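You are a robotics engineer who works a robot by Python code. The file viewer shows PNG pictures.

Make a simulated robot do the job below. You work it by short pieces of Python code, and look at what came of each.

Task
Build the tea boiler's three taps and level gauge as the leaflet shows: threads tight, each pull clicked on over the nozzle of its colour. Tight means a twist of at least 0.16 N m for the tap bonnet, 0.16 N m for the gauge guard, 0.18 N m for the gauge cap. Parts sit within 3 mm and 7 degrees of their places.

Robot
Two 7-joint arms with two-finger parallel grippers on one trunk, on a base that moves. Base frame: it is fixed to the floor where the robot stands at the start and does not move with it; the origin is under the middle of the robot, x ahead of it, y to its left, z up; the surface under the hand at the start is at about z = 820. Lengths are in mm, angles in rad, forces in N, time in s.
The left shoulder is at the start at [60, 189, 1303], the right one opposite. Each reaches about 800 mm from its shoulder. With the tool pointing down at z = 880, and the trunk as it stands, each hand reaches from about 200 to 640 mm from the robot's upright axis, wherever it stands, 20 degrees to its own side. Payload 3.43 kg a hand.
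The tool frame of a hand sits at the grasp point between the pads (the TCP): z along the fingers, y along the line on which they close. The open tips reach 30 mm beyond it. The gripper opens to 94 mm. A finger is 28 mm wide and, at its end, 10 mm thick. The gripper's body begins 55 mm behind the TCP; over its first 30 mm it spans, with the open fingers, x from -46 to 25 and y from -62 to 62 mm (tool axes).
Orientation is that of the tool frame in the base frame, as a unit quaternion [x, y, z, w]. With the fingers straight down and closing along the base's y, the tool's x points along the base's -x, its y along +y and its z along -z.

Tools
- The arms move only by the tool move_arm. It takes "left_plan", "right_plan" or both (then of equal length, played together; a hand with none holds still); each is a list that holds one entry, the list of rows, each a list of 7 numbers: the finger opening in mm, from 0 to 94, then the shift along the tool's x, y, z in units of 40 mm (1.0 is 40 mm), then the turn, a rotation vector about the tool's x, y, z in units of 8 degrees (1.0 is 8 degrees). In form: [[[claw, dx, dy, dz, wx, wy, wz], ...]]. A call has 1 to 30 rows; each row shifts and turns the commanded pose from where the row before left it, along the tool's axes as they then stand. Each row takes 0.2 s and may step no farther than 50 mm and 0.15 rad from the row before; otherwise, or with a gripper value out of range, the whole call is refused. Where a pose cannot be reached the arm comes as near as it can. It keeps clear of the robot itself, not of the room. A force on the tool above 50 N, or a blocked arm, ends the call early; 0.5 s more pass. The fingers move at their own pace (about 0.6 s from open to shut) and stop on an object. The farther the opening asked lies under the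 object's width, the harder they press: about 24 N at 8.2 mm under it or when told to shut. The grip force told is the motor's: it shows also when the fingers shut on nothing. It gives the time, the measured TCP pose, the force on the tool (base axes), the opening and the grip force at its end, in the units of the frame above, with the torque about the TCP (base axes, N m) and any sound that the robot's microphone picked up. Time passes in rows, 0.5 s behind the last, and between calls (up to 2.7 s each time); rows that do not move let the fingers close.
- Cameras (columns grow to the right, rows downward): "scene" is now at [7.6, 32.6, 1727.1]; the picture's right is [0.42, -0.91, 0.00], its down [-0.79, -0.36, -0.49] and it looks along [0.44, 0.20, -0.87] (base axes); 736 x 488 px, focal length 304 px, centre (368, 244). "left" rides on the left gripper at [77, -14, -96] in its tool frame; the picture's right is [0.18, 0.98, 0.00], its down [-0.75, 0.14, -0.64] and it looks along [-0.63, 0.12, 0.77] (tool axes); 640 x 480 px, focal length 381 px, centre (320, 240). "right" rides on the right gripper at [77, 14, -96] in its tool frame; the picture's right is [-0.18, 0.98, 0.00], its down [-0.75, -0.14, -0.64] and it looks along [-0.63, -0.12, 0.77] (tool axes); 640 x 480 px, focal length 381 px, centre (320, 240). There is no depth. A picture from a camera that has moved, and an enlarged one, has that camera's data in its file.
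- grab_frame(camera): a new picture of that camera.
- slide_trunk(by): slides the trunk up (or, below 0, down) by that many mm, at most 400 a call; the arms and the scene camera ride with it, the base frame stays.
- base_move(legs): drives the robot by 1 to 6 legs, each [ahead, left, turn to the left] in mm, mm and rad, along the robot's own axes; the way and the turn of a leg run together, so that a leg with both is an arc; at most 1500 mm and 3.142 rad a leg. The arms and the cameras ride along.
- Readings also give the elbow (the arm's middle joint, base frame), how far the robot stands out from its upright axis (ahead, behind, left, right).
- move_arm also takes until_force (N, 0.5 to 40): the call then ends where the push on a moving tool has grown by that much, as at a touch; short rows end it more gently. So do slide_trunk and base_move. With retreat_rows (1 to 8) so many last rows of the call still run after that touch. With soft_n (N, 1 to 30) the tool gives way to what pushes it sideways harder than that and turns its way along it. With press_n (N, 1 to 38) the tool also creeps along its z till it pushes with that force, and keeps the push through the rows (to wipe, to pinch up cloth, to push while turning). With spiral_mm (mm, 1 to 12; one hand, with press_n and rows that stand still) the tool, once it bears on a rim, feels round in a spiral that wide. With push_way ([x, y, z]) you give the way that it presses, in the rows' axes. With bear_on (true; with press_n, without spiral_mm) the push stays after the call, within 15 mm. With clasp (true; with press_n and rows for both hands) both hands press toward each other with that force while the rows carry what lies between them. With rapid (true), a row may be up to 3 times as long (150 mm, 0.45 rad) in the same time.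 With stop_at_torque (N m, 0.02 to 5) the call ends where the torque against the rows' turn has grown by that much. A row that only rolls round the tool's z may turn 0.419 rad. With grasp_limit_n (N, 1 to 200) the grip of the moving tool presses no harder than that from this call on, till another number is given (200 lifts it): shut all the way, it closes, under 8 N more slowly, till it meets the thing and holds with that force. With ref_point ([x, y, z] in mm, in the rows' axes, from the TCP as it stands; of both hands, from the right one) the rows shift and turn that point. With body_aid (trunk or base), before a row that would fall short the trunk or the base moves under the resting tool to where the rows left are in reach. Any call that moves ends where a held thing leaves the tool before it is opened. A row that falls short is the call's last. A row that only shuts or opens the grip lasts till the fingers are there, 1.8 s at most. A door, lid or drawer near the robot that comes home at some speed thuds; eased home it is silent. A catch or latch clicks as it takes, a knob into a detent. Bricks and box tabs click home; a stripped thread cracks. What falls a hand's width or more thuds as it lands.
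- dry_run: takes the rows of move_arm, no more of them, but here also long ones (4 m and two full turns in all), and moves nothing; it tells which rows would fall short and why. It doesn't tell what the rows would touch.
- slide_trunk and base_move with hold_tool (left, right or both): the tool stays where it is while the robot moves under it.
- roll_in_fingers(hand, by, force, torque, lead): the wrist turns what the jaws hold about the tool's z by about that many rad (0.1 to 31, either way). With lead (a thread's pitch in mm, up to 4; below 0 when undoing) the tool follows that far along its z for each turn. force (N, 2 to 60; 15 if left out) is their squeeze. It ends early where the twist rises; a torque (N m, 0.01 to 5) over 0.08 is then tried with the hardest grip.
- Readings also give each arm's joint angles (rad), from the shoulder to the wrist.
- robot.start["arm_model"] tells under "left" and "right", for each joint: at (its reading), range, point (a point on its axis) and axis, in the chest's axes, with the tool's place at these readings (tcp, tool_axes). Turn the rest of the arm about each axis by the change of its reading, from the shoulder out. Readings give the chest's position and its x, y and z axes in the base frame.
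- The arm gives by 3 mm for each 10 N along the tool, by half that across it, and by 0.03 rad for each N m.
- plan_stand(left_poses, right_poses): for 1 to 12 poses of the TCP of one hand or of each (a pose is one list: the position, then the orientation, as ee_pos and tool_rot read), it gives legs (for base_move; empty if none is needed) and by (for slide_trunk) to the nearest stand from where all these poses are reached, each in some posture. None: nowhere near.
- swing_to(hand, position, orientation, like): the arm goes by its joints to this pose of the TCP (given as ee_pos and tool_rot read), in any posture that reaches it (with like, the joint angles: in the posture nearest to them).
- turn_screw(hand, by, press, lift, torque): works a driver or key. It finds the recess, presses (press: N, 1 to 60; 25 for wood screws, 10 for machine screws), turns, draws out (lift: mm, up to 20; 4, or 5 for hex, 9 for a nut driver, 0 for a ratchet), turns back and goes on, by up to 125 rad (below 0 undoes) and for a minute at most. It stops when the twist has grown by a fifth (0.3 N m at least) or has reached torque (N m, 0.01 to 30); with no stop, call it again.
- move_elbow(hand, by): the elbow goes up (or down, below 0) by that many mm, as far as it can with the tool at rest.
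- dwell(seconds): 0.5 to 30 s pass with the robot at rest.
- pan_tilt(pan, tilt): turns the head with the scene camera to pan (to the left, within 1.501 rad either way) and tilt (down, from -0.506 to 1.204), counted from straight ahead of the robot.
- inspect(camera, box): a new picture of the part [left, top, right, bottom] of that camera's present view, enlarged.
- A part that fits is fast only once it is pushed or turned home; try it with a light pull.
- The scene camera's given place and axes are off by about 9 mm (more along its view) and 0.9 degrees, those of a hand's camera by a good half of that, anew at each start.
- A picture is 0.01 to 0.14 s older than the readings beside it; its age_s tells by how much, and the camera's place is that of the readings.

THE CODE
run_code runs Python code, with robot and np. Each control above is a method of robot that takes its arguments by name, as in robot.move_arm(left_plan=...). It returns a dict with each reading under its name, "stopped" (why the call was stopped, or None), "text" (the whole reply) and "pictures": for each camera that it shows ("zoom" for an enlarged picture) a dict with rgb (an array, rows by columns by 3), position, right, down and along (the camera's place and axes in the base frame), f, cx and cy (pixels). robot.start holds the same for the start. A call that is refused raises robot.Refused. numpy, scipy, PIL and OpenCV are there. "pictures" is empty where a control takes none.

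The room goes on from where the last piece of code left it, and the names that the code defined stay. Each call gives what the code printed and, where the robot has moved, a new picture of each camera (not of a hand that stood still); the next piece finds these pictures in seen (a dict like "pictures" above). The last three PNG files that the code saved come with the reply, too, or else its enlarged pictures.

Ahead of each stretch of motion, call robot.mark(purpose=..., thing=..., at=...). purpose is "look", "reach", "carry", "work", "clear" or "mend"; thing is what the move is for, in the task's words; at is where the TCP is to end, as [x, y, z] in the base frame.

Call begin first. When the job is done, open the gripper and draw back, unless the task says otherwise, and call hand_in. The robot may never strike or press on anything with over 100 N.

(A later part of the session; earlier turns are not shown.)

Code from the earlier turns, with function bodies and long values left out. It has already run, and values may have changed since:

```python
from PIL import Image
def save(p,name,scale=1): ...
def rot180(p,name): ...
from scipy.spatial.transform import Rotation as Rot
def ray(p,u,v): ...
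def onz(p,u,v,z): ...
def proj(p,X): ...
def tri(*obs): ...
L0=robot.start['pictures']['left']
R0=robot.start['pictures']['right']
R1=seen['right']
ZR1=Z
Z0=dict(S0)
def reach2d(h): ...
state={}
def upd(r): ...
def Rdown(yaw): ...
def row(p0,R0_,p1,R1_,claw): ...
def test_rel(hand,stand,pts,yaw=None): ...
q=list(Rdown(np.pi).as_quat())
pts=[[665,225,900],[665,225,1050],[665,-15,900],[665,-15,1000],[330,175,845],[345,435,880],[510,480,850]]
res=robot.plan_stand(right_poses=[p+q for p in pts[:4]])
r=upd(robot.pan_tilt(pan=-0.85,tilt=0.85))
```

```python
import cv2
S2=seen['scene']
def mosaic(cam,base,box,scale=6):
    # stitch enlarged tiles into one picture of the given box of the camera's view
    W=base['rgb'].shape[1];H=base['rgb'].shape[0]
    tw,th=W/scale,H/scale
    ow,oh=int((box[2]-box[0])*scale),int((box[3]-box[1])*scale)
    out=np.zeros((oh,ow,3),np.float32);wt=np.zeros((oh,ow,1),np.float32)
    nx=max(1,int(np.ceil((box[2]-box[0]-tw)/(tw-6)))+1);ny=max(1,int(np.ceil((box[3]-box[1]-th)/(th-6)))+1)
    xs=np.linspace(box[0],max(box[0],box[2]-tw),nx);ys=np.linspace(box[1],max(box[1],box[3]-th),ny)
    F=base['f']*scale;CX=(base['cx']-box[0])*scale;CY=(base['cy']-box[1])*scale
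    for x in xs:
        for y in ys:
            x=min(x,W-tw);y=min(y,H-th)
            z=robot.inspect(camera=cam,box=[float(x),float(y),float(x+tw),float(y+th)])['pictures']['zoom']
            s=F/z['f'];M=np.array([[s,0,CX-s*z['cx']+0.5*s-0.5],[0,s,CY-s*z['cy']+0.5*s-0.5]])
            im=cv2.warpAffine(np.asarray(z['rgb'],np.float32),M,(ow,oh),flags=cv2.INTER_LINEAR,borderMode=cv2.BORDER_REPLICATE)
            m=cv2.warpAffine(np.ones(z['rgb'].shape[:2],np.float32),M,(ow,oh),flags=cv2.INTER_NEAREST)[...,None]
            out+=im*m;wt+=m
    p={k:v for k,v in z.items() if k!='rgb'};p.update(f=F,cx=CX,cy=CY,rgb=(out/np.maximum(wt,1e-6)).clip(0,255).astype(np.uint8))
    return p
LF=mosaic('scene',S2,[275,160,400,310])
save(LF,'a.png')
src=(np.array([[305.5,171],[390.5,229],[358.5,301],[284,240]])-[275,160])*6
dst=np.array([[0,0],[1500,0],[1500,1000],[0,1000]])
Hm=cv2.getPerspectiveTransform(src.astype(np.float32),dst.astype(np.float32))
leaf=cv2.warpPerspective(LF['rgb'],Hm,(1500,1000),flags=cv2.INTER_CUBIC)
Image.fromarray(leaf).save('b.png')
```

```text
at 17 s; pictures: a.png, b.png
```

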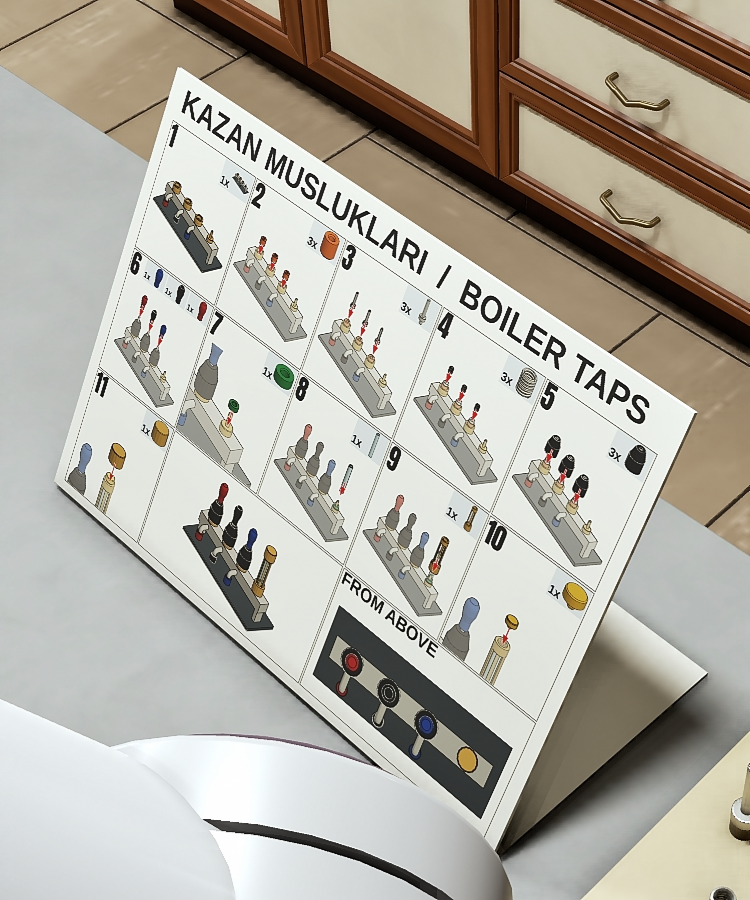

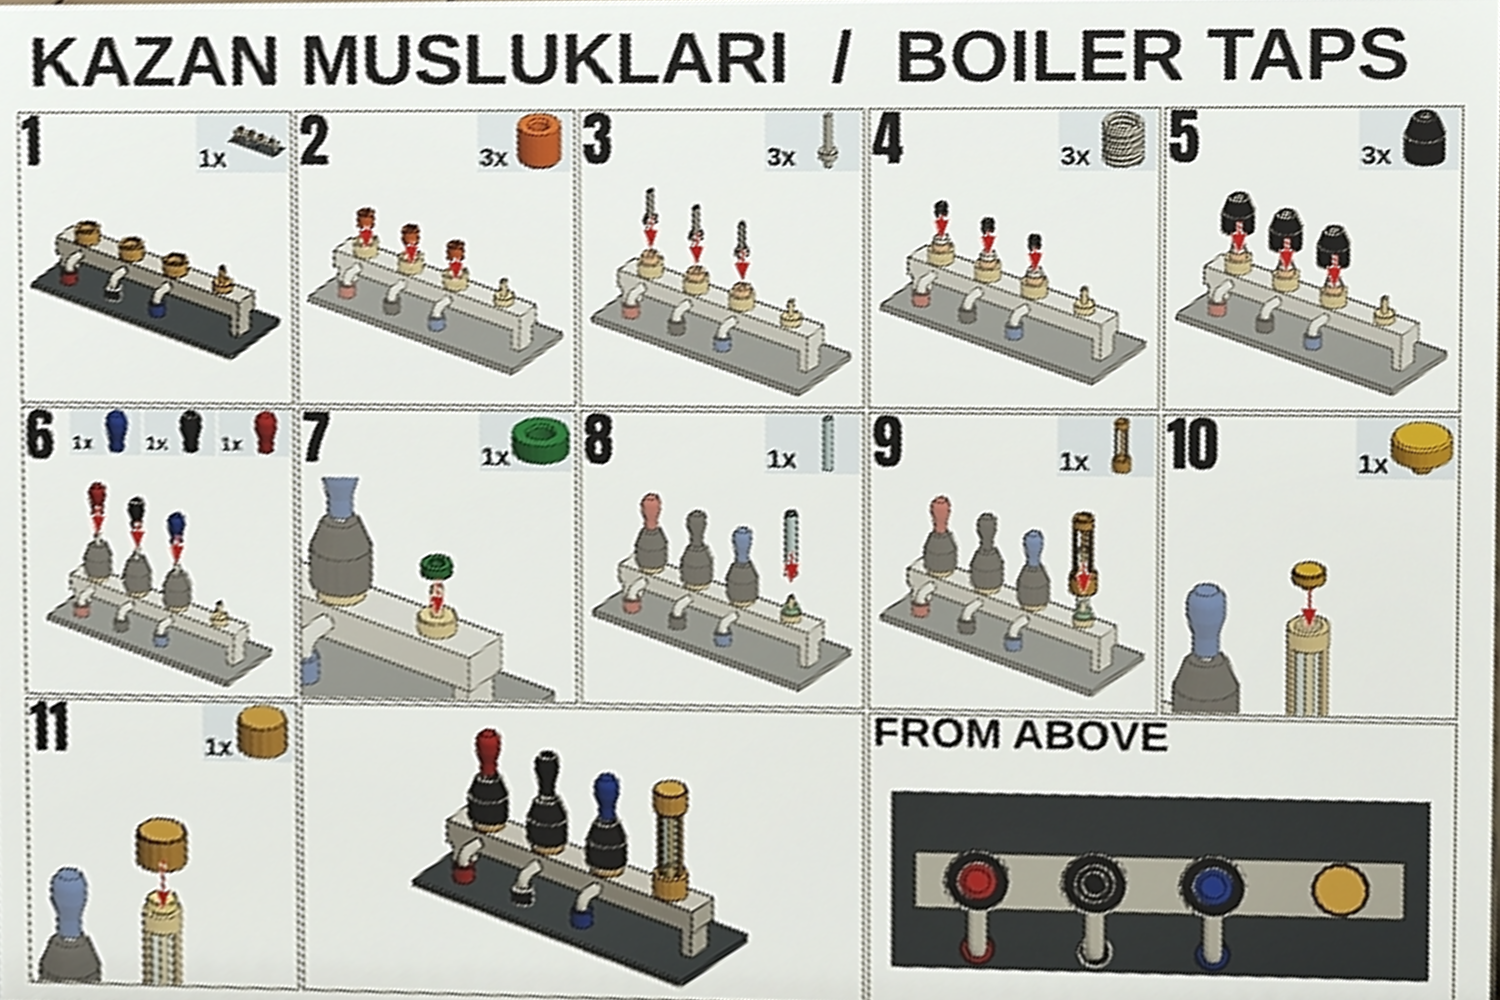

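```python
M2=mosaic('scene',S2,[360,258,535,418]);save(M2,'a.png')
Image.fromarray(leaf[100:410,290:1170]).resize((1760,620),Image.LANCZOS).save('b.png')
p=dict(rgb=M2['rgb'][60:560,100:700]);save(p,'c.png',2)
```

```text
at 17 s; pictures: a.png, b.png, c.png
```

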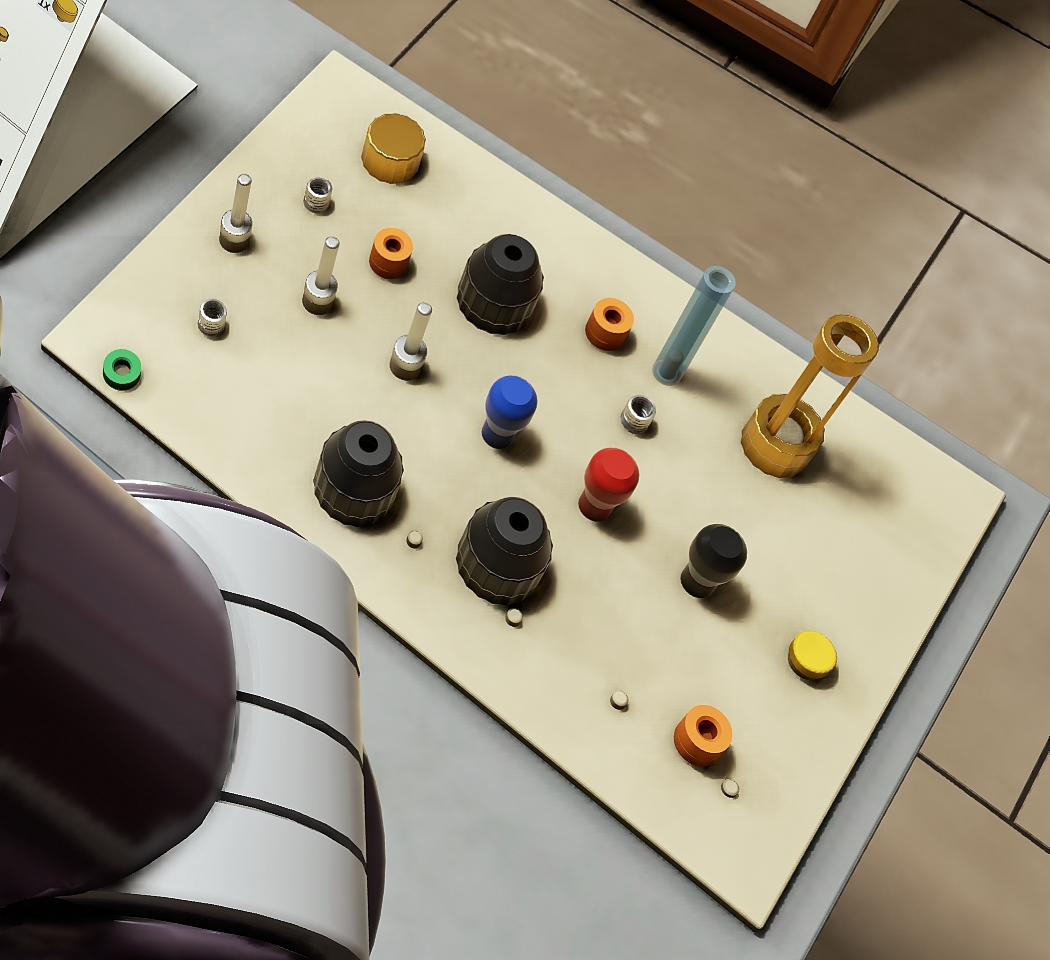

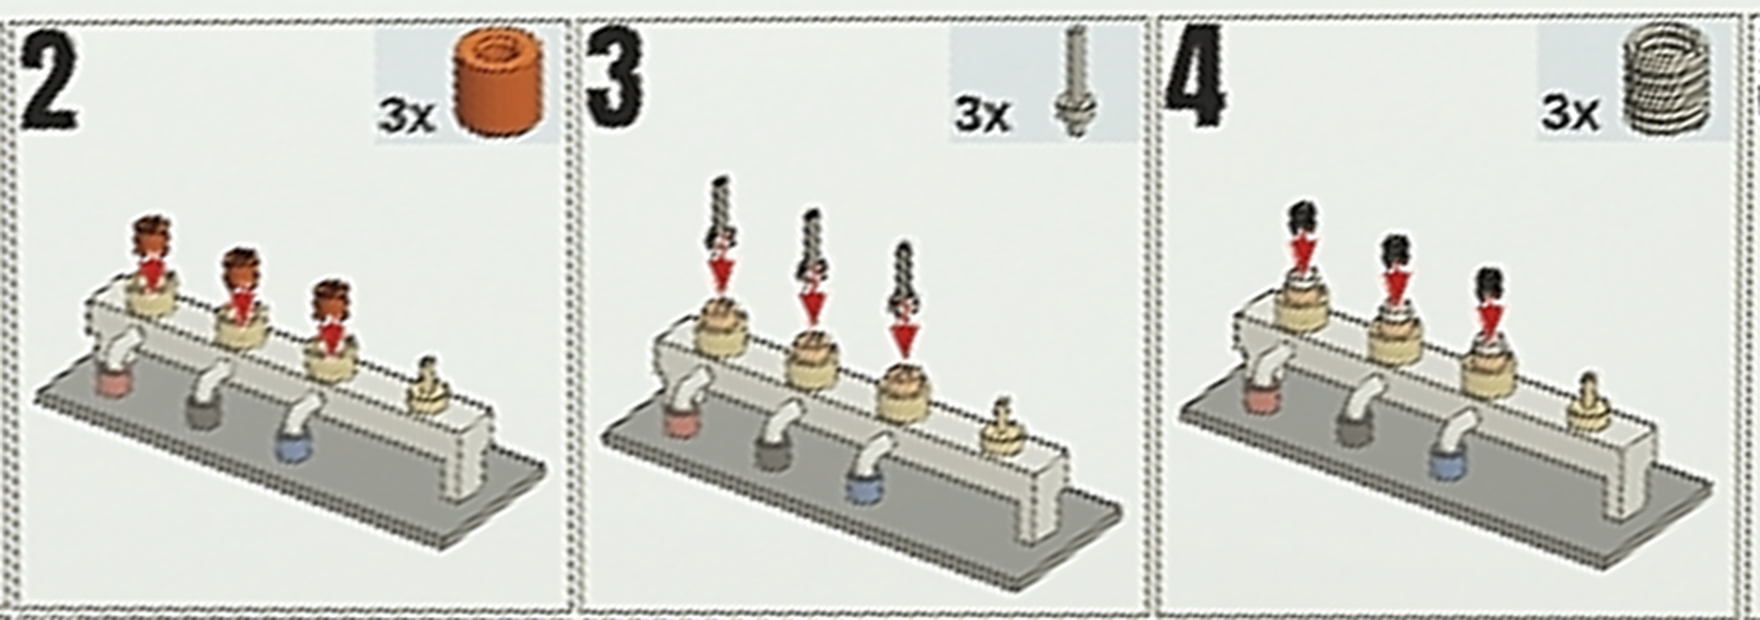

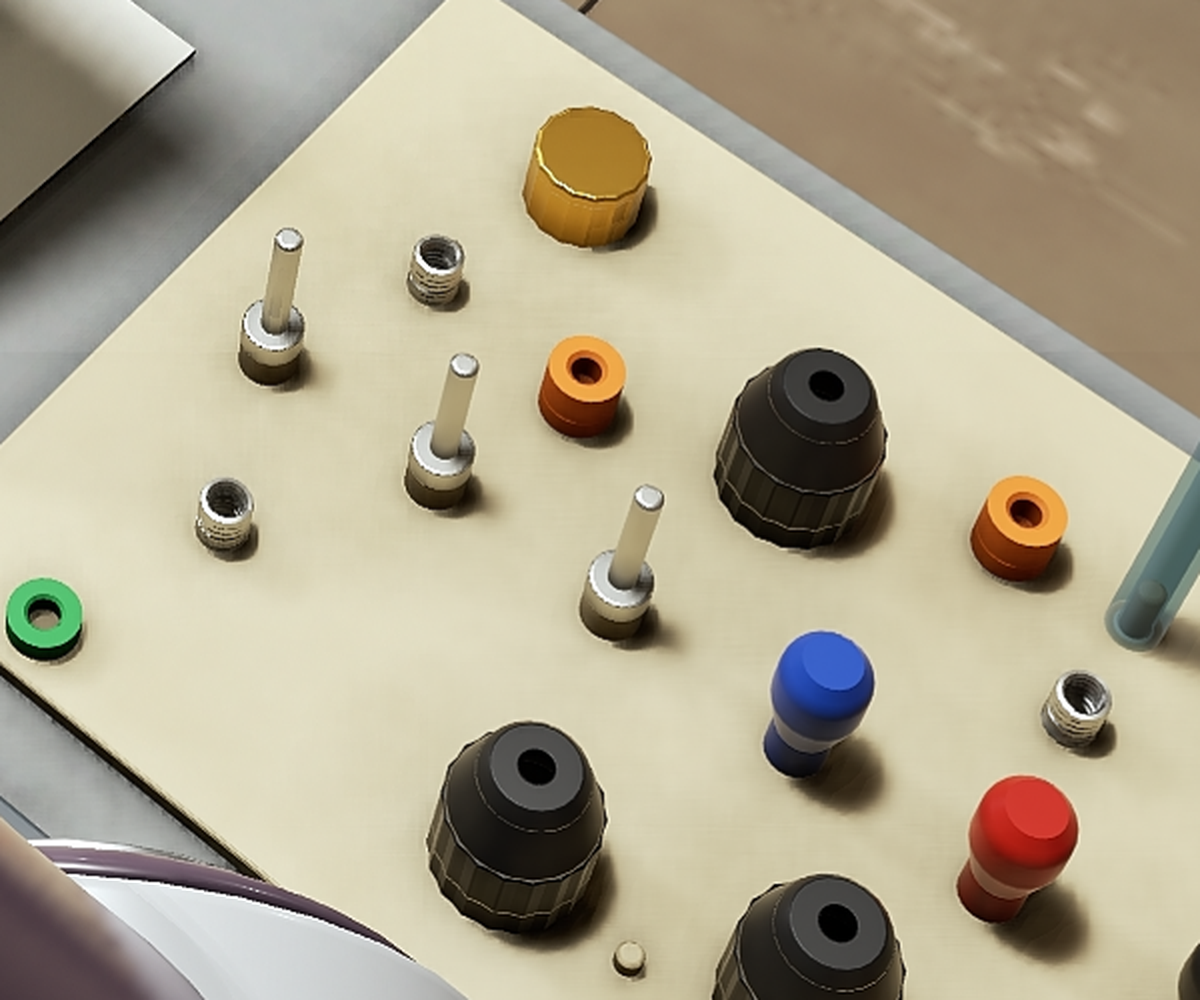

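```python
import pickle
from scipy.spatial.transform import Slerp
from scipy.interpolate import CubicSpline
print([repr(state[k]) for k in('right_ee_pos','right_tool_rot')])
MOUNT={}
for h,P in (('right',R0),('left',L0)):
    C=np.array([P['right'],P['down'],P['along']]).T
    Rt=Rot.from_quat(robot.start[h+'_tool_rot'])
    print(h,np.round(Rt.inv().apply(P['position']-np.array(robot.start[h+'_ee_pos'])),2).tolist(),np.round(Rt.inv().as_matrix()@C,4).tolist())
def cur(hand='right'): return np.array(state[hand+'_ee_pos'],float),Rot.from_quat(state[hand+'_tool_rot'])
def smooth_path(pts,rad=40):
    # polyline with rounded corners, densely sampled
    pts=[np.array(p,float) for p in pts];out=[pts[0]]
    for i in range(1,len(pts)-1):
        a,b,c=pts[i-1:i+2];la,lc=np.linalg.norm(a-b),np.linalg.norm(c-b)
        ra=min(rad,la*(0.95 if i==1 else 0.5));rc=min(rad,lc*(0.95 if i==len(pts)-2 else 0.5))
        s=b+(a-b)/la*ra;e=b+(c-b)/lc*rc
        for t in np.linspace(0,1,12): out.append((1-t)**2*s+2*t*(1-t)*b+t*t*e)
    out.append(pts[-1]);return np.array(out)
def plan(p0,Ra,pts,Rb,claw0,claw1=None,vmax=42,wmax=0.13,rad=40,rot_span=(0,1),claw_span=(0,1),n=None,rv=None):
    P=smooth_path([p0]+list(pts),rad);s=np.r_[0,np.cumsum(np.linalg.norm(np.diff(P,axis=0),axis=1))]
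    w=(Ra.inv()*Rb).as_rotvec() if rv is None else np.array(rv,float)
    if claw1 is None: claw1=claw0
    def ease(t,a):
        v=1/(1-a);return np.where(t<a,v*t*t/(2*a),np.where(t>1-a,1-v*(1-t)**2/(2*a),v*(t-a/2)))
    for N in ([n] if n else range(2,80)):
        t=np.linspace(0,1,N+1);u=ease(t,min(0.5,2.0/N))
        Q=np.array([np.interp(u*s[-1],s,P[:,k]) for k in range(3)]).T
        f=np.clip((u-rot_span[0])/(rot_span[1]-rot_span[0]),0,1)
        if n or(np.linalg.norm(np.diff(Q,axis=0),axis=1).max()<=vmax and np.diff(f).max()*np.linalg.norm(w)<=wmax): break
    g=np.clip((u-claw_span[0])/(claw_span[1]-claw_span[0]),0,1)
    Rs=[Ra*Rot.from_rotvec(w*x) for x in f]
    return [row(Q[i],Rs[i],Q[i+1],Rs[i+1],claw0+(claw1-claw0)*g[i+1]) for i in range(N)]
def brief(r,hand='right'):
    R=Rot.from_quat(r[hand+'_tool_rot']);x=R.apply([-1,0,0]);z=R.apply([0,0,1])
    print('t',r['t'],'pos',r[hand+'_ee_pos'],'yaw %.1f'%np.degrees(np.arctan2(x[1],x[0])),'tilt',np.round(z[:2],4).tolist(),'F',r[hand+'_wrist_force'],'M',r[hand+'_moment'],'w',r[hand+'_grip_width'],'gf',r[hand+'_gripper_force'],'q',r[hand+'_joint angles'],'stopped',r['stopped'])
    std=('t:','left_','right_','trunk','robot x','stands','chest','head')
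    ex=[l for l in r['text'].split('\n') if not l.startswith(std)]
    if ex: print('   ',ex)
views={}
def shot(name,cam='right',box=None,scale=4):
    b=robot.grab_frame(camera=cam)['pictures'][cam]
    if box is None: box=[0,0,640,340]
    p=mosaic(cam,b,box,scale);p['box']=box;p['scale']=scale;p['cam']=cam
    p['tcp']=np.array(state[cam+'_ee_pos']) if cam!='scene' else None
    p['quat']=np.array(state[cam+'_tool_rot']) if cam!='scene' else None
    p['w']=state.get(cam+'_grip_width');views[name]=p
    return p
p0,Ra=cur()
rows=plan(p0,Ra,[[840,80,1075]],Rdown(np.radians(-145)),94)
print(len(rows),robot.dry_run(right_plan=[rows])['text'])
robot.mark(purpose='reach',thing='orange seat cup',at=[840,80,1075])
r=upd(robot.move_arm(right_plan=[rows]));brief(r)
p=shot('A');save(p,'a.png')
```

```text
['[1052.7, 66.2, 1109.1]', '[0.705, 0.71, 0.0, -0.001]']
right [77.22, 14.16, -94.57] [[-0.1817, -0.753, -0.6324], [0.9834, -0.1398, -0.1161], [-0.0009, -0.6429, 0.7659]]
left [77.89, -15.59, -95.91] [[0.1833, -0.7528, -0.6322], [0.983, 0.1403, 0.118], [-0.0001, -0.6431, 0.7657]]
10 every row is in reach
t 20.3 pos [838.1, 80.7, 1075.1] yaw -144.6 tilt [-0.0019, -0.0006] F [-0.7, -0.6, -0.2] M [0.03, 0.0, -0.02] w 93.9 gf 0.0 q [-0.009, 0.403, 0.332, 2.253, 0.002, 0.15, 0.97] stopped None
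    ["right joints allow a turn about the tool's z of: [1.92, -4.014]"]
at 20 s; pictures: scene, right
```

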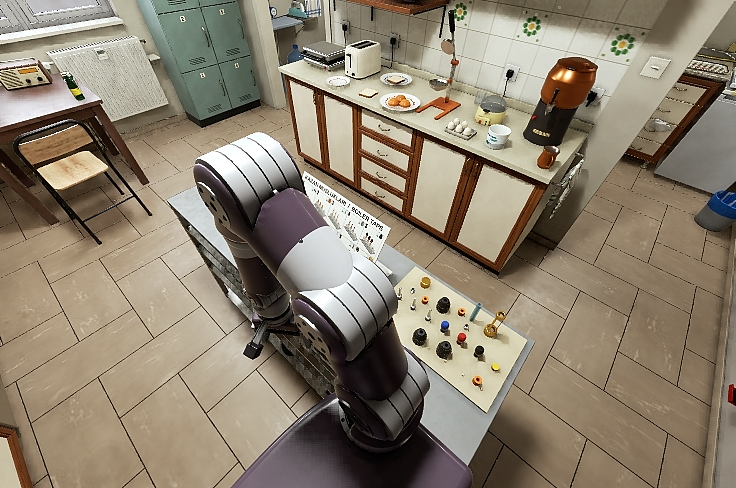

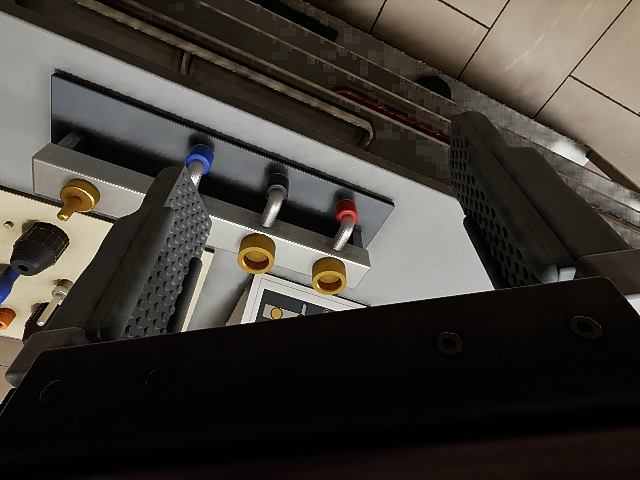

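```python
def show(p,name,crop=None,maxw=1400,flip=False):
    a=p['rgb'] if crop is None else p['rgb'][max(0,int(crop[1])):int(crop[3]),max(0,int(crop[0])):int(crop[2])]
    if flip: a=a[::-1,::-1]
    im=Image.fromarray(np.ascontiguousarray(a))
    if im.width>maxw: im=im.resize((maxw,int(im.height*maxw/im.width)),Image.LANCZOS)
    im.save(name)
CMD={'right':(np.array([840,80,1075.]),Rdown(np.radians(-145)))}
p0,Ra=cur()
rows=plan(p0,Ra,[[690,115,1030]],Rdown(np.radians(180)),94)
print(len(rows),robot.dry_run(right_plan=[rows])['text'])
robot.mark(purpose='reach',thing='orange seat cup',at=[690,115,1030])
r=upd(robot.move_arm(right_plan=[rows]));brief(r)
p=shot('B');show(p,'a.png',maxw=1280);show(views['A'],'b.png',maxw=1280)
for n in 'AB':
    P=views[n];Rt=Rot.from_quat(P['quat']);print(np.round(Rt.inv().apply(P['position']-P['tcp']),2).tolist(),P['position'],P['f'],P['cx'],P['cy'])
```

```text
7 every row is in reach
t 22.2 pos [690.3, 115.8, 1030.1] yaw 179.7 tilt [0.0, 0.0] F [-0.2, -0.6, 0.3] M [-0.02, -0.01, -0.01] w 93.9 gf 0.1 q [0.552, 0.543, 0.396, 2.161, 0.04, 0.042, 0.991] stopped None
    ["right joints allow a turn about the tool's z of: [4.712, -6.283]"]
[76.07, 11.91, -96.95] [ 907.2  115.1 1171.9] 1522.4 1280.0 960.0
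[75.98, 13.34, -97.4] [ 766.2  102.  1127.5] 1522.4 1280.0 960.0
at 22 s; pictures: scene, right, a.png, b.png
```

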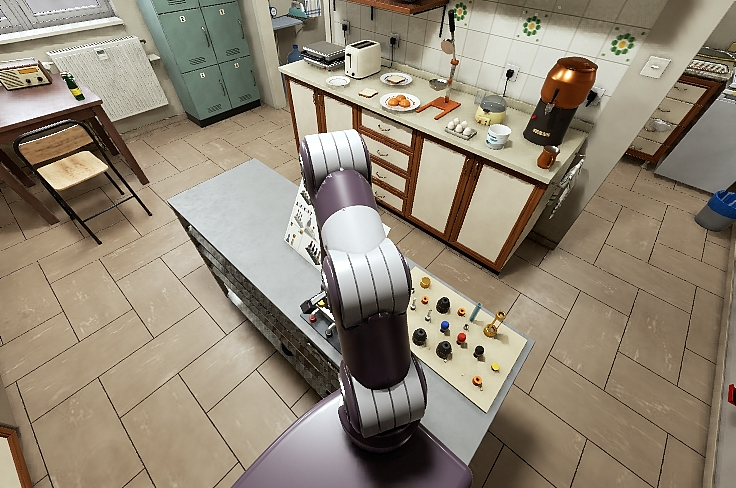

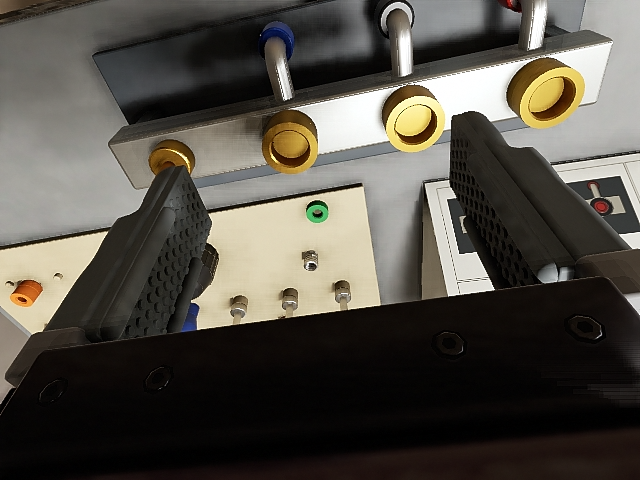

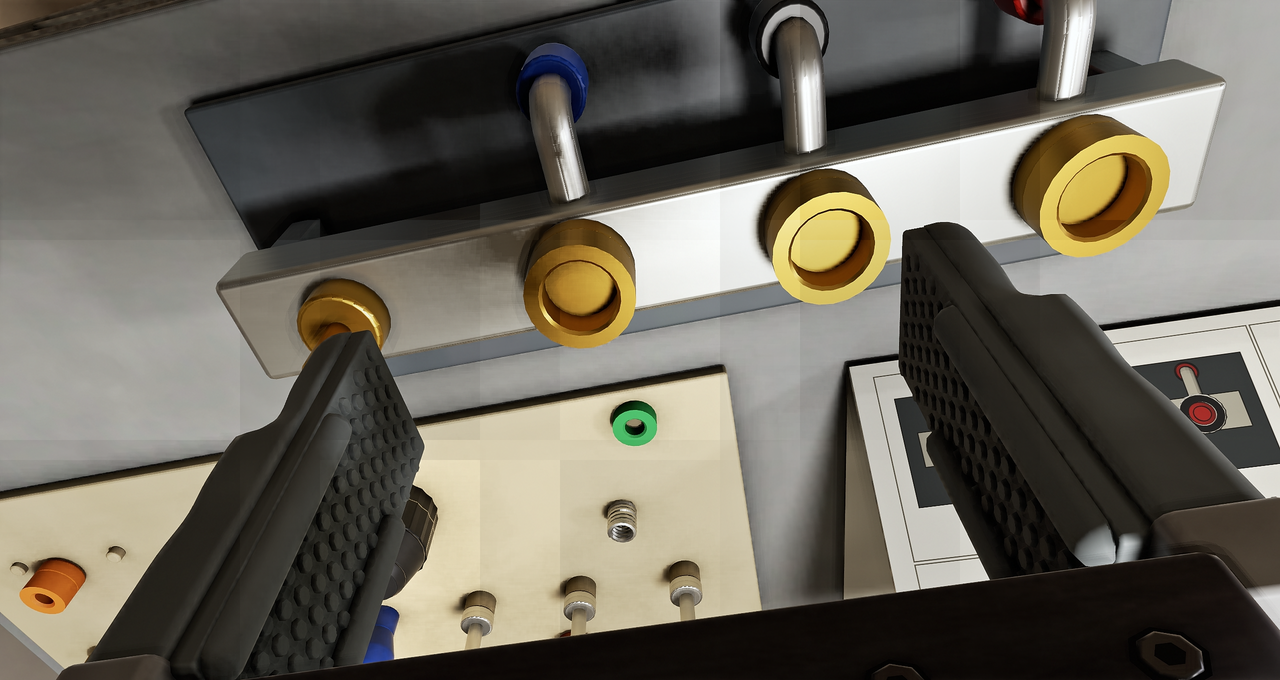

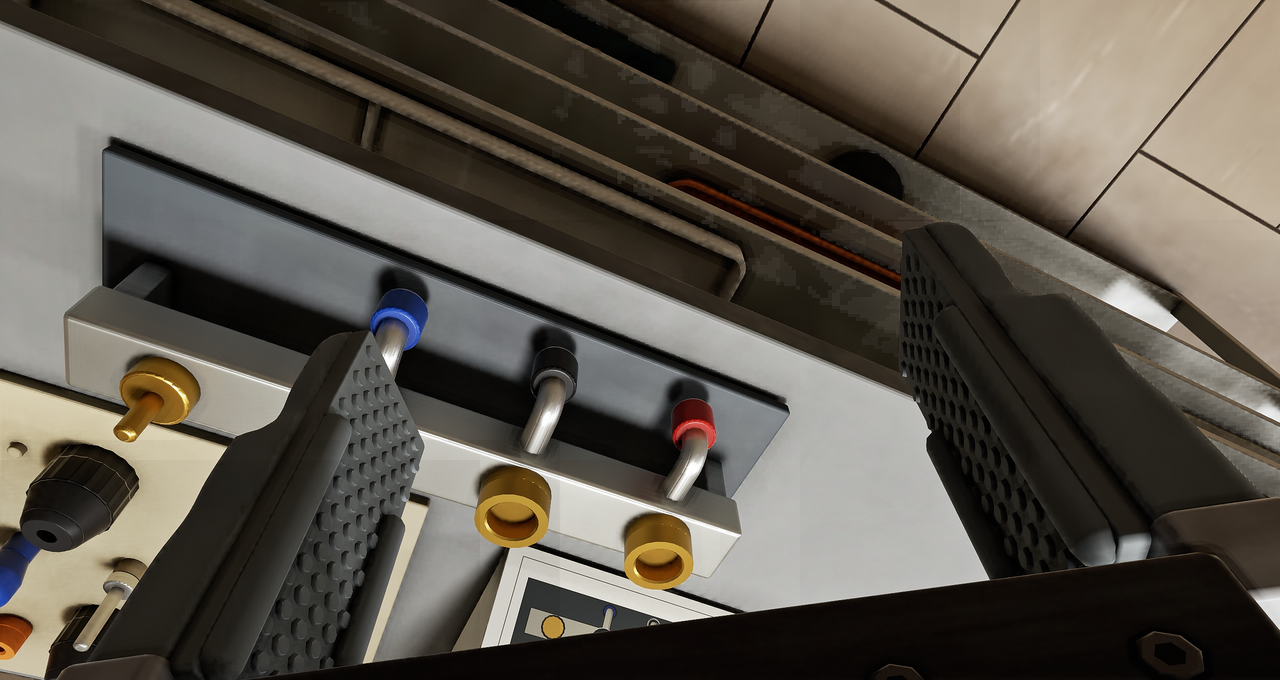

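```python
src_lib='''
from scipy.optimize import least_squares
from scipy import ndimage as ndi
az=np.radians(10.5);el=np.radians(40.0)
def nominal(sgn):
    a=sgn*az
    along=np.array([-np.sin(el)*np.cos(a),-np.sin(el)*np.sin(a),np.cos(el)]);right=np.array([-np.sin(a),np.cos(a),0]);down=np.cross(along,right)
    return np.array([77.0,sgn*14.27,-96.0]),np.array([right,down,along]).T
NOM={'right':nominal(1),'left':nominal(-1)}
def given_tool(P):
    m,M=NOM[P['cam']];C=np.array([P['right'],P['down'],P['along']]).T
    R=Rot.from_matrix(C@M.T);return np.array(P['position'])-R.apply(m),R
def prior_tool(P):
    p,R=given_tool(P)
    if P.get('tcp') is not None: p=WCAM*p+(1-WCAM)*P['tcp']
    return p,R
def tool_of(name,d=None):
    p,R=prior_tool(views[name])
    if d is None: d=VD.get(name,np.zeros(6))
    return p+d[:3],Rot.from_rotvec(d[3:])*R
def cam_from_tool(p,R,cam='right',c=None):
    m,M=NOM[cam]
    if c is None: c=CORR[cam]
    return p+R.apply(m+c[:3]),R.as_matrix()@Rot.from_rotvec(c[3:6]).as_matrix()@M
def cam_of(name,d=None,c=None):
    p,R=tool_of(name,d);return cam_from_tool(p,R,views[name]['cam'],c)
def pj(name,X,oc=None):
    P=views[name];o,C=oc or cam_of(name);q=(np.asarray(X,float)-o)@C
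    return np.stack([P['cx']+P['f']*q[...,0]/q[...,2],P['cy']+P['f']*q[...,1]/q[...,2]],-1)-0.5
def bp(name,uv,z,oc=None):
    P=views[name];o,C=oc or cam_of(name);uv=np.asarray(uv,float)+0.5
    d=np.stack([(uv[...,0]-P['cx'])/P['f'],(uv[...,1]-P['cy'])/P['f'],np.ones(uv.shape[:-1])],-1)@C.T
    return o+d*((z-o[2])/d[...,2])[...,None]
def circ(c,r,th): return np.array(c[:3],float)+r*np.stack([np.cos(th),np.sin(th),0*th],-1)
def edges(name,c,r,band=8,n=90,arc=None,minq=4,sig=1.0):
    P=views[name];th=np.linspace(0,2*np.pi,n,endpoint=False)
    if arc is not None:
        o,_=cam_of(name);a0=np.arctan2(o[1]-c[1],o[0]-c[0]);th=a0+np.radians(np.linspace(arc[0],arc[1],n))
    U=pj(name,circ(c,r,th));T=pj(name,circ(c,r,th+0.01))-U;T/=np.linalg.norm(T,axis=1)[:,None];N=np.stack([T[:,1],-T[:,0]],-1)
    s=np.arange(-band-3,band+3.01,0.5);out=[];H,W=P['rgb'].shape[:2]
    for u,t,nn in zip(U,T,N):
        if not(band+5<u[0]<W-band-5 and band+5<u[1]<H-band-5): continue
        G=u[None,None]+s[:,None,None]*nn+np.array([-1.5,-0.5,0.5,1.5])[None,:,None]*t
        pr=cv2.remap(P['rgb'],G[...,0].astype(np.float32),G[...,1].astype(np.float32),cv2.INTER_LINEAR).astype(float).mean(1)
        g=np.linalg.norm(ndi.gaussian_filter1d(pr,2*sig,axis=0,order=1),axis=1)*2
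        k=6+np.argmax(g[6:-6])
        if g[k]<minq or g[k]<g[k-1] or g[k]<g[k+1]: continue
        den=g[k-1]-2*g[k]+g[k+1];off=0.5*(g[k-1]-g[k+1])/den if den<0 else 0
        out.append(u+(s[k]+0.5*off)*nn)
    return np.array(out).reshape(-1,2)
def cres(name,E,c,r,oc=None):
    oc=oc or cam_of(name);X=bp(name,E,c[2],oc)
    return (np.linalg.norm(X[:,:2]-c[:2],axis=1)-r)
def fit1(name,c,r,bands=(14,6,3),free_r=True,arc=None,minq=4):
    c=np.array(c,float);oc=cam_of(name)
    for b in bands:
        E=edges(name,c,r,b,arc=arc,minq=minq)
        if len(E)<8: return c,r,E,9
        X=bp(name,E,c[2],oc)[:,:2];rng=np.random.default_rng(0);best=(-1,None)
        tol=1.0*np.linalg.norm(c-oc[0])/views[name]['f']
        for _ in range(300):
            a=X[rng.choice(len(X),3,replace=False)];A=2*(a[1:]-a[0]);
            if abs(np.linalg.det(A))<1e-3: continue
            cc=np.linalg.solve(A,(a[1:]**2).sum(1)-(a[0]**2).sum());rr=np.linalg.norm(a[0]-cc)
            if abs(rr-r)>(0.2 if free_r else 0.05)*r: continue
            k=np.abs(np.linalg.norm(X-cc,axis=1)-rr)<tol
            if k.sum()>best[0]: best=(k.sum(),k,cc,rr)
        if best[1] is None: return c,r,E,9
        _,k,cc,rr=best
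        for _ in range(2):
            s=least_squares(lambda x:np.linalg.norm(X[k]-x[:2],axis=1)-(x[2] if free_r else r),[cc[0],cc[1],rr])
            cc=s.x[:2];rr=s.x[2] if free_r else r;k=np.abs(np.linalg.norm(X-cc,axis=1)-rr)<tol
            if k.sum()<5: return c,r,E,9
        c[:2]=cc;r=rr
    return c,r,E[k],float(np.sqrt(np.mean(s.fun**2)))
def tile(name,c,half,circles=(),pts=(),size=420,label=None):
    P=views[name];u=pj(name,c);o,_=cam_of(name);h=half*P['f']/np.linalg.norm(np.array(c)-o)
    s=size/(2*h);M=np.array([[s,0,size/2-s*u[0]],[0,s,size/2-s*u[1]]])
    im=cv2.warpAffine(P['rgb'],M,(size,size),flags=cv2.INTER_CUBIC)
    for cc,r in circles:
        for q in pj(name,circ(cc,r,np.linspace(0,2*np.pi,48,endpoint=False))): cv2.circle(im,tuple(np.round((q*s+M[:,2])*16).astype(int).tolist()),16,(255,0,255),-1,cv2.LINE_AA,4)
    for q in pts: cv2.circle(im,tuple(np.round((q*s+M[:,2])*16).astype(int).tolist()),14,(0,255,255),-1,cv2.LINE_AA,4)
    cv2.putText(im,label or name,(4,16),0,0.5,(255,255,255),3);cv2.putText(im,label or name,(4,16),0,0.5,(0,0,0),1)
    return im
def sheet(ims,fn,cols=3):
    ims=list(ims)
    while len(ims)%cols: ims.append(np.zeros_like(ims[0]))
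    Image.fromarray(np.vstack([np.hstack(ims[i:i+cols]) for i in range(0,len(ims),cols)])).save(fn)
def tri2(*obs):
    A=np.zeros((3,3));b=np.zeros(3)
    for n,uv in obs:
        o,_=cam_of(n);d=bp(n,uv,o[2]-100)-o;d/=np.linalg.norm(d);M=np.eye(3)-np.outer(d,d);A+=M;b+=M@o
    X=np.linalg.solve(A,b);return X,[np.round(pj(n,X)-uv,1).tolist() for n,uv in obs]
'''
exec(src_lib)
np.set_printoptions(precision=2,suppress=True,linewidth=170)
WCAM=0.5;VD={};CORR={'right':np.zeros(6),'left':np.zeros(6)}
for n in 'AB':
    p,R=given_tool(views[n]);print(n,p,views[n]['tcp'],(R*Rot.from_quat(views[n]['quat']).inv()).as_rotvec()*1000)
for a,b in [((512,520),(831,251)),((658,565),(1105,196)),((104,152),(187,108)),((66,316),(218,287)),((741,536),(1225,83)),((17,448),(0,0))][:5]:
    print(tri2(('A',2*np.array(a)),('B',2*np.array(b))))
```

```text
A [ 836.02   82.12 1076.02] [ 838.1   80.7 1075.1] [-2.88 -1.88 -4.29]
B [ 689.53  116.85 1031.33] [ 690.3  115.8 1030.1] [ 1.26 -2.48  0.01]
(array([668.91,  66.36, 918.28]), [[5.5, 2.3], [-9.7, 1.2]])
(array([672.94,  -5.01, 922.29]), [[4.2, 3.8], [-11.4, -1.1]])
(array([726.5 , 272.11, 841.15]), [[11.5, -0.0], [-10.1, 6.1]])
(array([683.63, 258.26, 898.29]), [[9.2, -1.5], [-7.8, 5.9]])
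(array([688.5 , -43.21, 900.34]), [[1.8, 1.8], [-5.4, -0.4]])
at 22 s; pictures: none, as the robot has not moved
```

```python
def est(hand='right'):
    return cur(hand)
p0,Ra=np.array([690,116,1030.5]),Rdown(np.radians(180))
rows=plan(p0,Ra,[[560,185,1010],[400,215,950]],Rdown(np.radians(180)),94,44,rad=100)
print(len(rows),robot.dry_run(right_plan=[rows])['text'])
robot.mark(purpose='reach',thing='orange seat cup',at=[400,215,950])
r=upd(robot.move_arm(right_plan=[rows]));brief(r)
p=shot('C');show(p,'a.png',maxw=1280);print(given_tool(p)[0])
```

```text
10 every row is in reach
t 25.5 pos [401.8, 216.9, 948.7] yaw 179.8 tilt [0.004, 0.002] F [-0.4, -0.5, 1.8] M [0.02, 0.0, -0.03] w 44.3 gf 0.0 q [1.272, 1.108, 0.182, 1.408, -0.005, 0.449, 0.316] stopped None
    ["right joints allow a turn about the tool's z of: [2.618, -3.316]"]
[400.55 216.92 949.9 ]
at 26 s; pictures: scene, right, a.png
```

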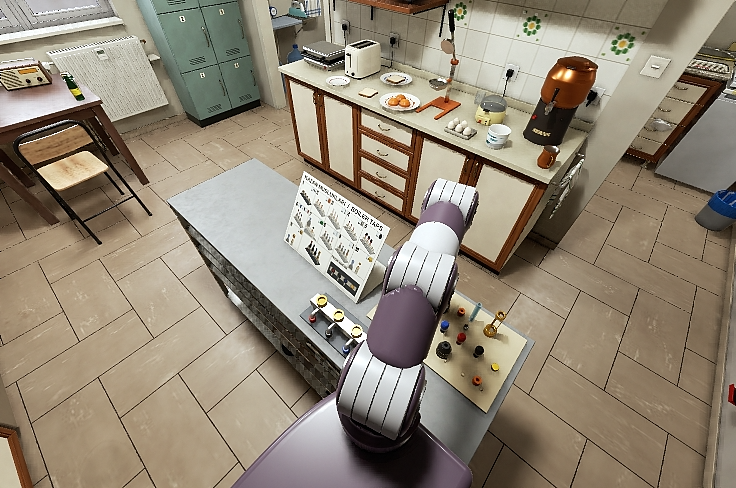

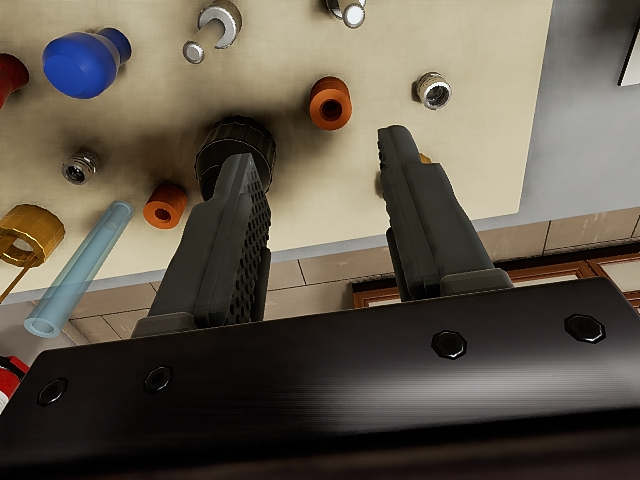

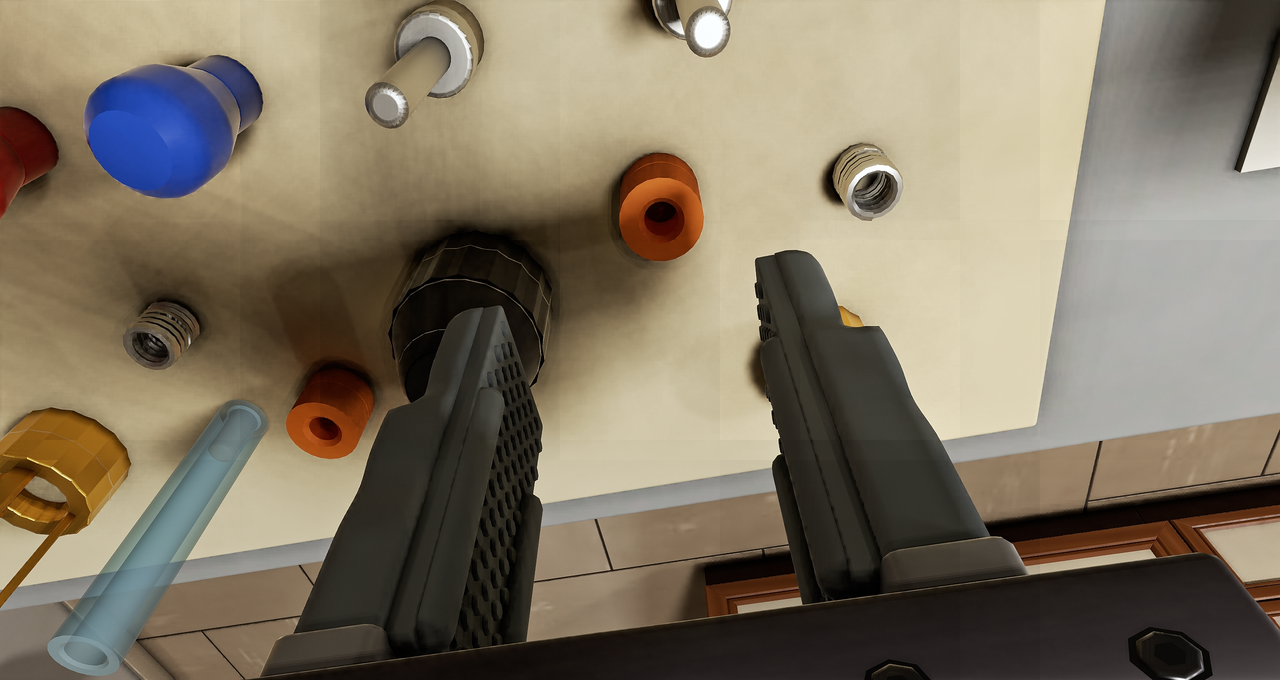

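```python
NOM['scene']=(np.zeros(3),np.eye(3));CORR['scene']=np.zeros(6)
def reg(name,P,cam,tcp=None):
    Q=dict(P);Q.update(cam=cam,tcp=None if tcp is None else np.array(tcp,float));Q['rgb']=np.ascontiguousarray(P['rgb']);views[name]=Q
reg('R0',R0,'right',robot.start['right_ee_pos']);reg('L0',L0,'left',robot.start['left_ee_pos']);reg('ZR1',ZR1,'right',[747.7,578.2,1109.5]);reg('M2',M2,'scene');reg('Z0',Z0,'scene')
PT={}
def addp(v,d,s=1,sig=1.0):
    for k,uv in d.items(): PT.setdefault(k,{})[v]=(np.array(uv,float)*s+(s-1)/2,sig)
addp('M2',dict(cap=(395,137),spr3=(318,187),cup3=(393,244),bonC=(513,253),cup2=(613,315),tube=(718,280),guard=(850,339),spr1=(641,408),stem3=(244,180),stem2=(332,242),stem1=(424,309),spr2=(213,310),green=(122,366),bonB=(369,443),bonA=(519,521),blu=(516,393),red=(617,466),blk=(724,543),yel=(813,652),cup1=(707,728),peg1=(415,538),peg3=(620,699),peg4=(731,787),m1=(332,51),m2=(41,345),m3=(762,926),m4=(1004,494)),1,1.5)
addp('Z0',dict(cup1=(233,86),yel=(173,139),blk=(225,143),red=(283,167),blu=(344,192),bonA=(338,121),bonB=(423,138),bonC=(355,272),stem1=(405,207),stem2=(470,234),stem3=(535,261),spr1=(264,238),spr2=(528,228),spr3=(484,328),cup2=(283,286),cup3=(428,294),green=(569,193),guard=(155,185),tube=(228,226),cap=(441,372),m3=(209,40),m1=(500,470),spig=(547,16),sblu=(626,57),peg1=(386,151),peg3=(273,105)),1,1.5)
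addp('C',dict(cup3=(661,219),spr3=(874,194),cup2=(324,431),tube=(83,654),spr1=(149,347),stem1=(387,103),stem2=(709,31),blu=(125,143),m1=(1037,424)),2,3)
addp('B',dict(sblu=(581,297),sblk=(831,251),sred=(1105,196),green=(635,425),spr2=(622,528),cup1=(44,598),peg3=(115,554),peg4=(20,570),m2=(723,371),b1=(187,108),b2=(218,287)),2,3)
addp('A',dict(sblk=(512,520),sred=(658,565),spig=(126,433),bonB=(46,536),peg1=(17,449),b1=(104,152),b2=(66,316)),2,3)
addp('R0',dict(cup3=(535,50),spr3=(469,56),stem2=(528,126),stem1=(603,113),green=(446,201),bonB=(597,180),m2=(407,214)),1,1)
addp('L0',dict(bonC=(76,74),cup2=(155,49),cup3=(30,76),tube=(173,83),guard=(261,108),spr1=(203,97),green=(14,198),blu=(145,156),blk=(267,175),yel=(326,168),cup1=(296,221),stem1=(69,154),m4=(404,12),m3=(338,249)),1,1.2)
addp('ZR1',dict(yel=(113,150),cup1=(250,170),blk=(147,277),bonA=(392,440),tube=(27,449),peg4=(257,114),m3=(303,27)),1,1.5)
X={k:tri2(*[(v,o[0]) for v,o in d.items()])[0] for k,d in PT.items() if len(d)>1}
RAD={};EO={};PRI=[];FING=[]
src_ba='''
from scipy.sparse import lil_matrix
def BA(sp=0.7,sr=0.0025,verbose=True,fixcorr=False):
    vs=sorted({v for k in X for v in PT.get(k,{})}|{v for (v,k,rk) in EO});ks=sorted(X);rks=sorted({rk for (_,_,rk) in EO})
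    iv={v:12+6*i for i,v in enumerate(vs)};n0=12+6*len(vs);ik={k:n0+3*i for i,k in enumerate(ks)};n1=n0+3*len(ks);ir={k:n1+i for i,k in enumerate(rks)}
    x0=np.r_[CORR['right'],CORR['left'],np.concatenate([VD.get(v,np.zeros(6)) for v in vs]),np.concatenate([X[k] for k in ks]),[RAD[k] for k in rks]]
    pri={v:prior_tool(views[v]) for v in vs};c0=CORR['right'].copy()
    def f(x,sparse=None):
        res=[]
        def add(r,cols):
            res.append(np.atleast_1d(r).ravel())
            if sparse is not None: sparse.append((len(res[-1]),cols))
        cc={'right':x[:6],'left':x[6:12],'scene':np.zeros(6)};ci={'right':list(range(6)),'left':list(range(6,12)),'scene':[]}
        add(x[:12]/np.tile([4,4,4,.008,.008,.008],2),list(range(12)))
        if fixcorr: add((x[:6]-c0)/np.array([.01,.01,.01,2e-5,2e-5,2e-5]),list(range(6)))
        oc={};vc={}
        for v in vs:
            d=x[iv[v]:iv[v]+6];cam=views[v]['cam'];vc[v]=list(range(iv[v],iv[v]+6))+ci[cam]
            add(d/(np.array([9,9,9,.015,.015,.015]) if cam=='scene' else np.array([sp]*3+[sr]*3)),vc[v][:6])
            oc[v]=cam_from_tool(pri[v][0]+d[:3],Rot.from_rotvec(d[3:])*pri[v][1],cam,cc[cam])
        for k in ks:
            c=x[ik[k]:ik[k]+3];kc=list(range(ik[k],ik[k]+3))
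            add((c-x0[ik[k]:ik[k]+3])/30,kc)
            for v,(uv,s) in PT.get(k,{}).items():
                if any((v,k,rk) in EO for rk in rks): continue
                add((pj(v,c,oc[v])-uv)/s,kc+vc[v])
        for (v,k,rk),E in EO.items():
            c=x[ik[k]:ik[k]+3];px=np.linalg.norm(c-oc[v][0])/views[v]['f']
            add(cres(v,E,c,x[ir[rk]],oc[v])/np.hypot(0.25*px,0.04)/np.sqrt(max(len(E),4)/4),list(range(ik[k],ik[k]+3))+[ir[rk]]+vc[v])
        for kind,a,b,s in PRI:
            if a not in ik or(isinstance(b,str) and b not in ik): continue
            sl={'z':[2],'xy':[0,1]}[kind];A=[ik[a]+j for j in sl]
            if isinstance(b,str): B=[ik[b]+j for j in sl];add((x[A]-x[B])/s,A+B)
            else: add((x[A]-b)/s,A)
        for fn in FING: add(fn(x[:6]),list(range(6)))
        return np.concatenate(res)
    sp_=[];r0=f(x0,sp_);S=lil_matrix((len(r0),len(x0)),dtype=int);i=0
    for n,cols in sp_: S[i:i+n,cols]=1;i+=n
    from scipy.optimize._numdiff import approx_derivative,group_columns
    grp=group_columns(S);x=x0.copy()
    for it in range(12):
        r=f(x);J=approx_derivative(f,x,method='2-point',abs_step=1e-6,sparsity=(S,grp)).toarray()
        w=1/np.sqrt(1+(r/2.5)**2);H=(J*w[:,None]).T@J;dx=-np.linalg.solve(H,J.T@(w*r));x+=dx
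        if np.abs(dx).max()<2e-3: break
    sd=np.sqrt(np.diag(np.linalg.inv(H)))
    CORR['right']=x[:6];CORR['left']=x[6:12]
    for v in vs: VD[v]=x[iv[v]:iv[v]+6]
    for k in ks: X[k]=x[ik[k]:ik[k]+3].copy();SD[k]=sd[ik[k]:ik[k]+3]
    for k in rks: RAD[k]=x[ir[k]]
    if verbose:
        print('chi2',round(float((f(x)**2).sum()),1),'n',len(r0),'corr',x[:3],x[3:6]*1000,'sd',sd[:3],sd[3:6]*1000)
'''
SD={};exec(src_ba)
PRI+= [('z','m1','m2',.2),('z','m1','m3',.2),('z','m1','m4',.2),('z','cup1','cup2',.1),('z','cup1','cup3',.1),('z','sblu','sblk',.1),('z','sred','sblk',.1),('z','bonA','bonB',.1),('z','bonA','bonC',.1),('z','spr1','spr2',.1),('z','spr1','spr3',.1),('z','stem1','stem2',.1),('z','stem1','stem3',.1),('z','red','blu',.1),('z','blk','blu',.1)]
BA()
for k in X: print(k,X[k],SD[k],{v:np.round(pj(v,X[k])-o[0],0).tolist() for v,o in PT[k].items() if np.abs(pj(v,X[k])-o[0]).max()>2*o[1]})
for v in VD: print(v,VD[v][:3],VD[v][3:]*1000)
print(CORR['left'][:3],CORR['left'][3:]*1000)
```

```text
chi2 4479.8 n 390 corr [-4.12 -2.36  4.4 ] [-11.34  -4.48   5.06] sd [1.02 1.01 2.54] [2.47 3.27 2.15]
cap [338.31 171.43 850.18] [1.2  1.06 3.08] {}
spr3 [392.92 156.76 842.39] [0.72 0.71 2.67] {}
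cup3 [398.71 212.03 846.77] [0.7  0.71 2.66] {}
bonC [377.33 271.07 878.66] [0.95 0.91 2.65] {}
cup2 [353.15 328.24 846.78] [0.86 0.85 2.66] {}
tube [350.81 366.61 925.02] [0.88 0.93 2.59] {}
guard [350.44 431.76 943.92] [1.06 1.02 2.68] {}
spr1 [389.35 367.73 842.38] [0.84 0.9  2.67] {}
stem3 [447.05 136.39 889.05] [1.07 1.   2.62] {}
stem2 [446.3  196.16 889.05] [0.67 0.69 2.62] {}
stem1 [446.46 256.06 889.05] [0.67 0.75 2.62] {}
spr2 [499.81 161.28 842.37] [0.95 0.83 2.67] {}
green [555.34 143.18 832.32] [0.88 0.77 2.82] {}
bonB [523.68 276.77 878.67] [0.92 0.82 2.65] {}
bonA [509.29 353.21 878.67] [1.09 1.06 2.65] {'M2': [-6.0, -0.0], 'ZR1': [-70.0, -70.0]}
blu [447.07 317.61 873.66] [0.72 0.83 2.62] {}
red [445.82 376.73 873.66] [1.07 0.99 2.63] {}
blk [445.12 436.7  873.66] [0.98 0.98 2.63] {}
yel [445.51 497.34 838.85] [1.12 1.04 2.78] {}
cup1 [517.35 475.24 846.77] [0.96 1.   2.66] {}
peg1 [525.58 316.8  828.11] [1.05 0.89 2.87] {}
peg3 [525.61 437.49 829.1 ] [1.05 1.05 2.86] {}
peg4 [524.65 497.72 827.56] [1.05 1.04 2.81] {}
m1 [292.02  96.29 824.35] [1.07 0.96 2.74] {}
m2 [571.92  98.92 824.34] [0.95 0.82 2.74] {}
m3 [569.19 536.85 824.37] [1.09 1.09 2.74] {}
m4 [290.05 536.85 824.35] [1.41 1.29 2.75] {}
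spig [661.94 218.72 927.42] [1.35 0.94 2.78] {}
sblu [661.98 139.34 911.79] [1.13 0.89 2.88] {}
sblk [661.85  64.74 911.79] [1.22 0.9  2.88] {}
sred [662.64 -10.31 911.8 ] [1.26 1.19 2.88] {}
b1 [721.64 270.73 832.73] [1.05 1.44 3.46] {}
b2 [679.54 256.63 892.35] [1.29 1.39 3.25] {}
A [ 0.04 -0.25  0.19] [-0.78  0.77  0.01]
B [-0.23  0.01  0.15] [-0.67  0.72 -0.19]
C [0.13 0.18 0.06] [ 0.58 -0.08  0.71]
L0 [-0.07 -0.05 -0.06] [-0.48  0.28 -0.29]
M2 [ 2.36 -0.5   0.27] [13.36 24.05 -1.49]
R0 [ 0.17 -0.08  0.04] [-0.43 -0.83 -0.62]
Z0 [ 2.3  -7.39  3.42] [-12.51 -15.29   5.25]
ZR1 [-0.02  0.26 -0.59] [ 2.27 -1.19 -0.34]
[ 2.5  -1.49  1.99] [5.83 4.49 3.32]
at 26 s; pictures: none, as the robot has not moved
```

```python
del PT['bonA']['ZR1']
def crop(name,u,half=60,z=4):
    a=views[name]['rgb'][int(u[1]-half):int(u[1]+half),int(u[0]-half):int(u[0]+half)].astype(float)
    a=(255*(a/255)**0.6).astype(np.uint8);im=cv2.resize(a,None,fx=z,fy=z,interpolation=cv2.INTER_CUBIC)
    for t in range(0,2*half,20):
        cv2.line(im,(t*z,0),(t*z,6),(255,0,0),1);cv2.line(im,(0,t*z),(6,t*z),(255,0,0),1)
    cv2.putText(im,f'{name} {u}',(10,24),0,0.5,(0,0,255),1);return im
sheet([crop('B',(1810,470)),crop('B',(740,670)),crop('B',(1800,745)),crop('B',(845,895)),crop('C',(1515,520)),crop('C',(1000,615))],'a.png')
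```

```text
at 26 s; pictures: a.png
```

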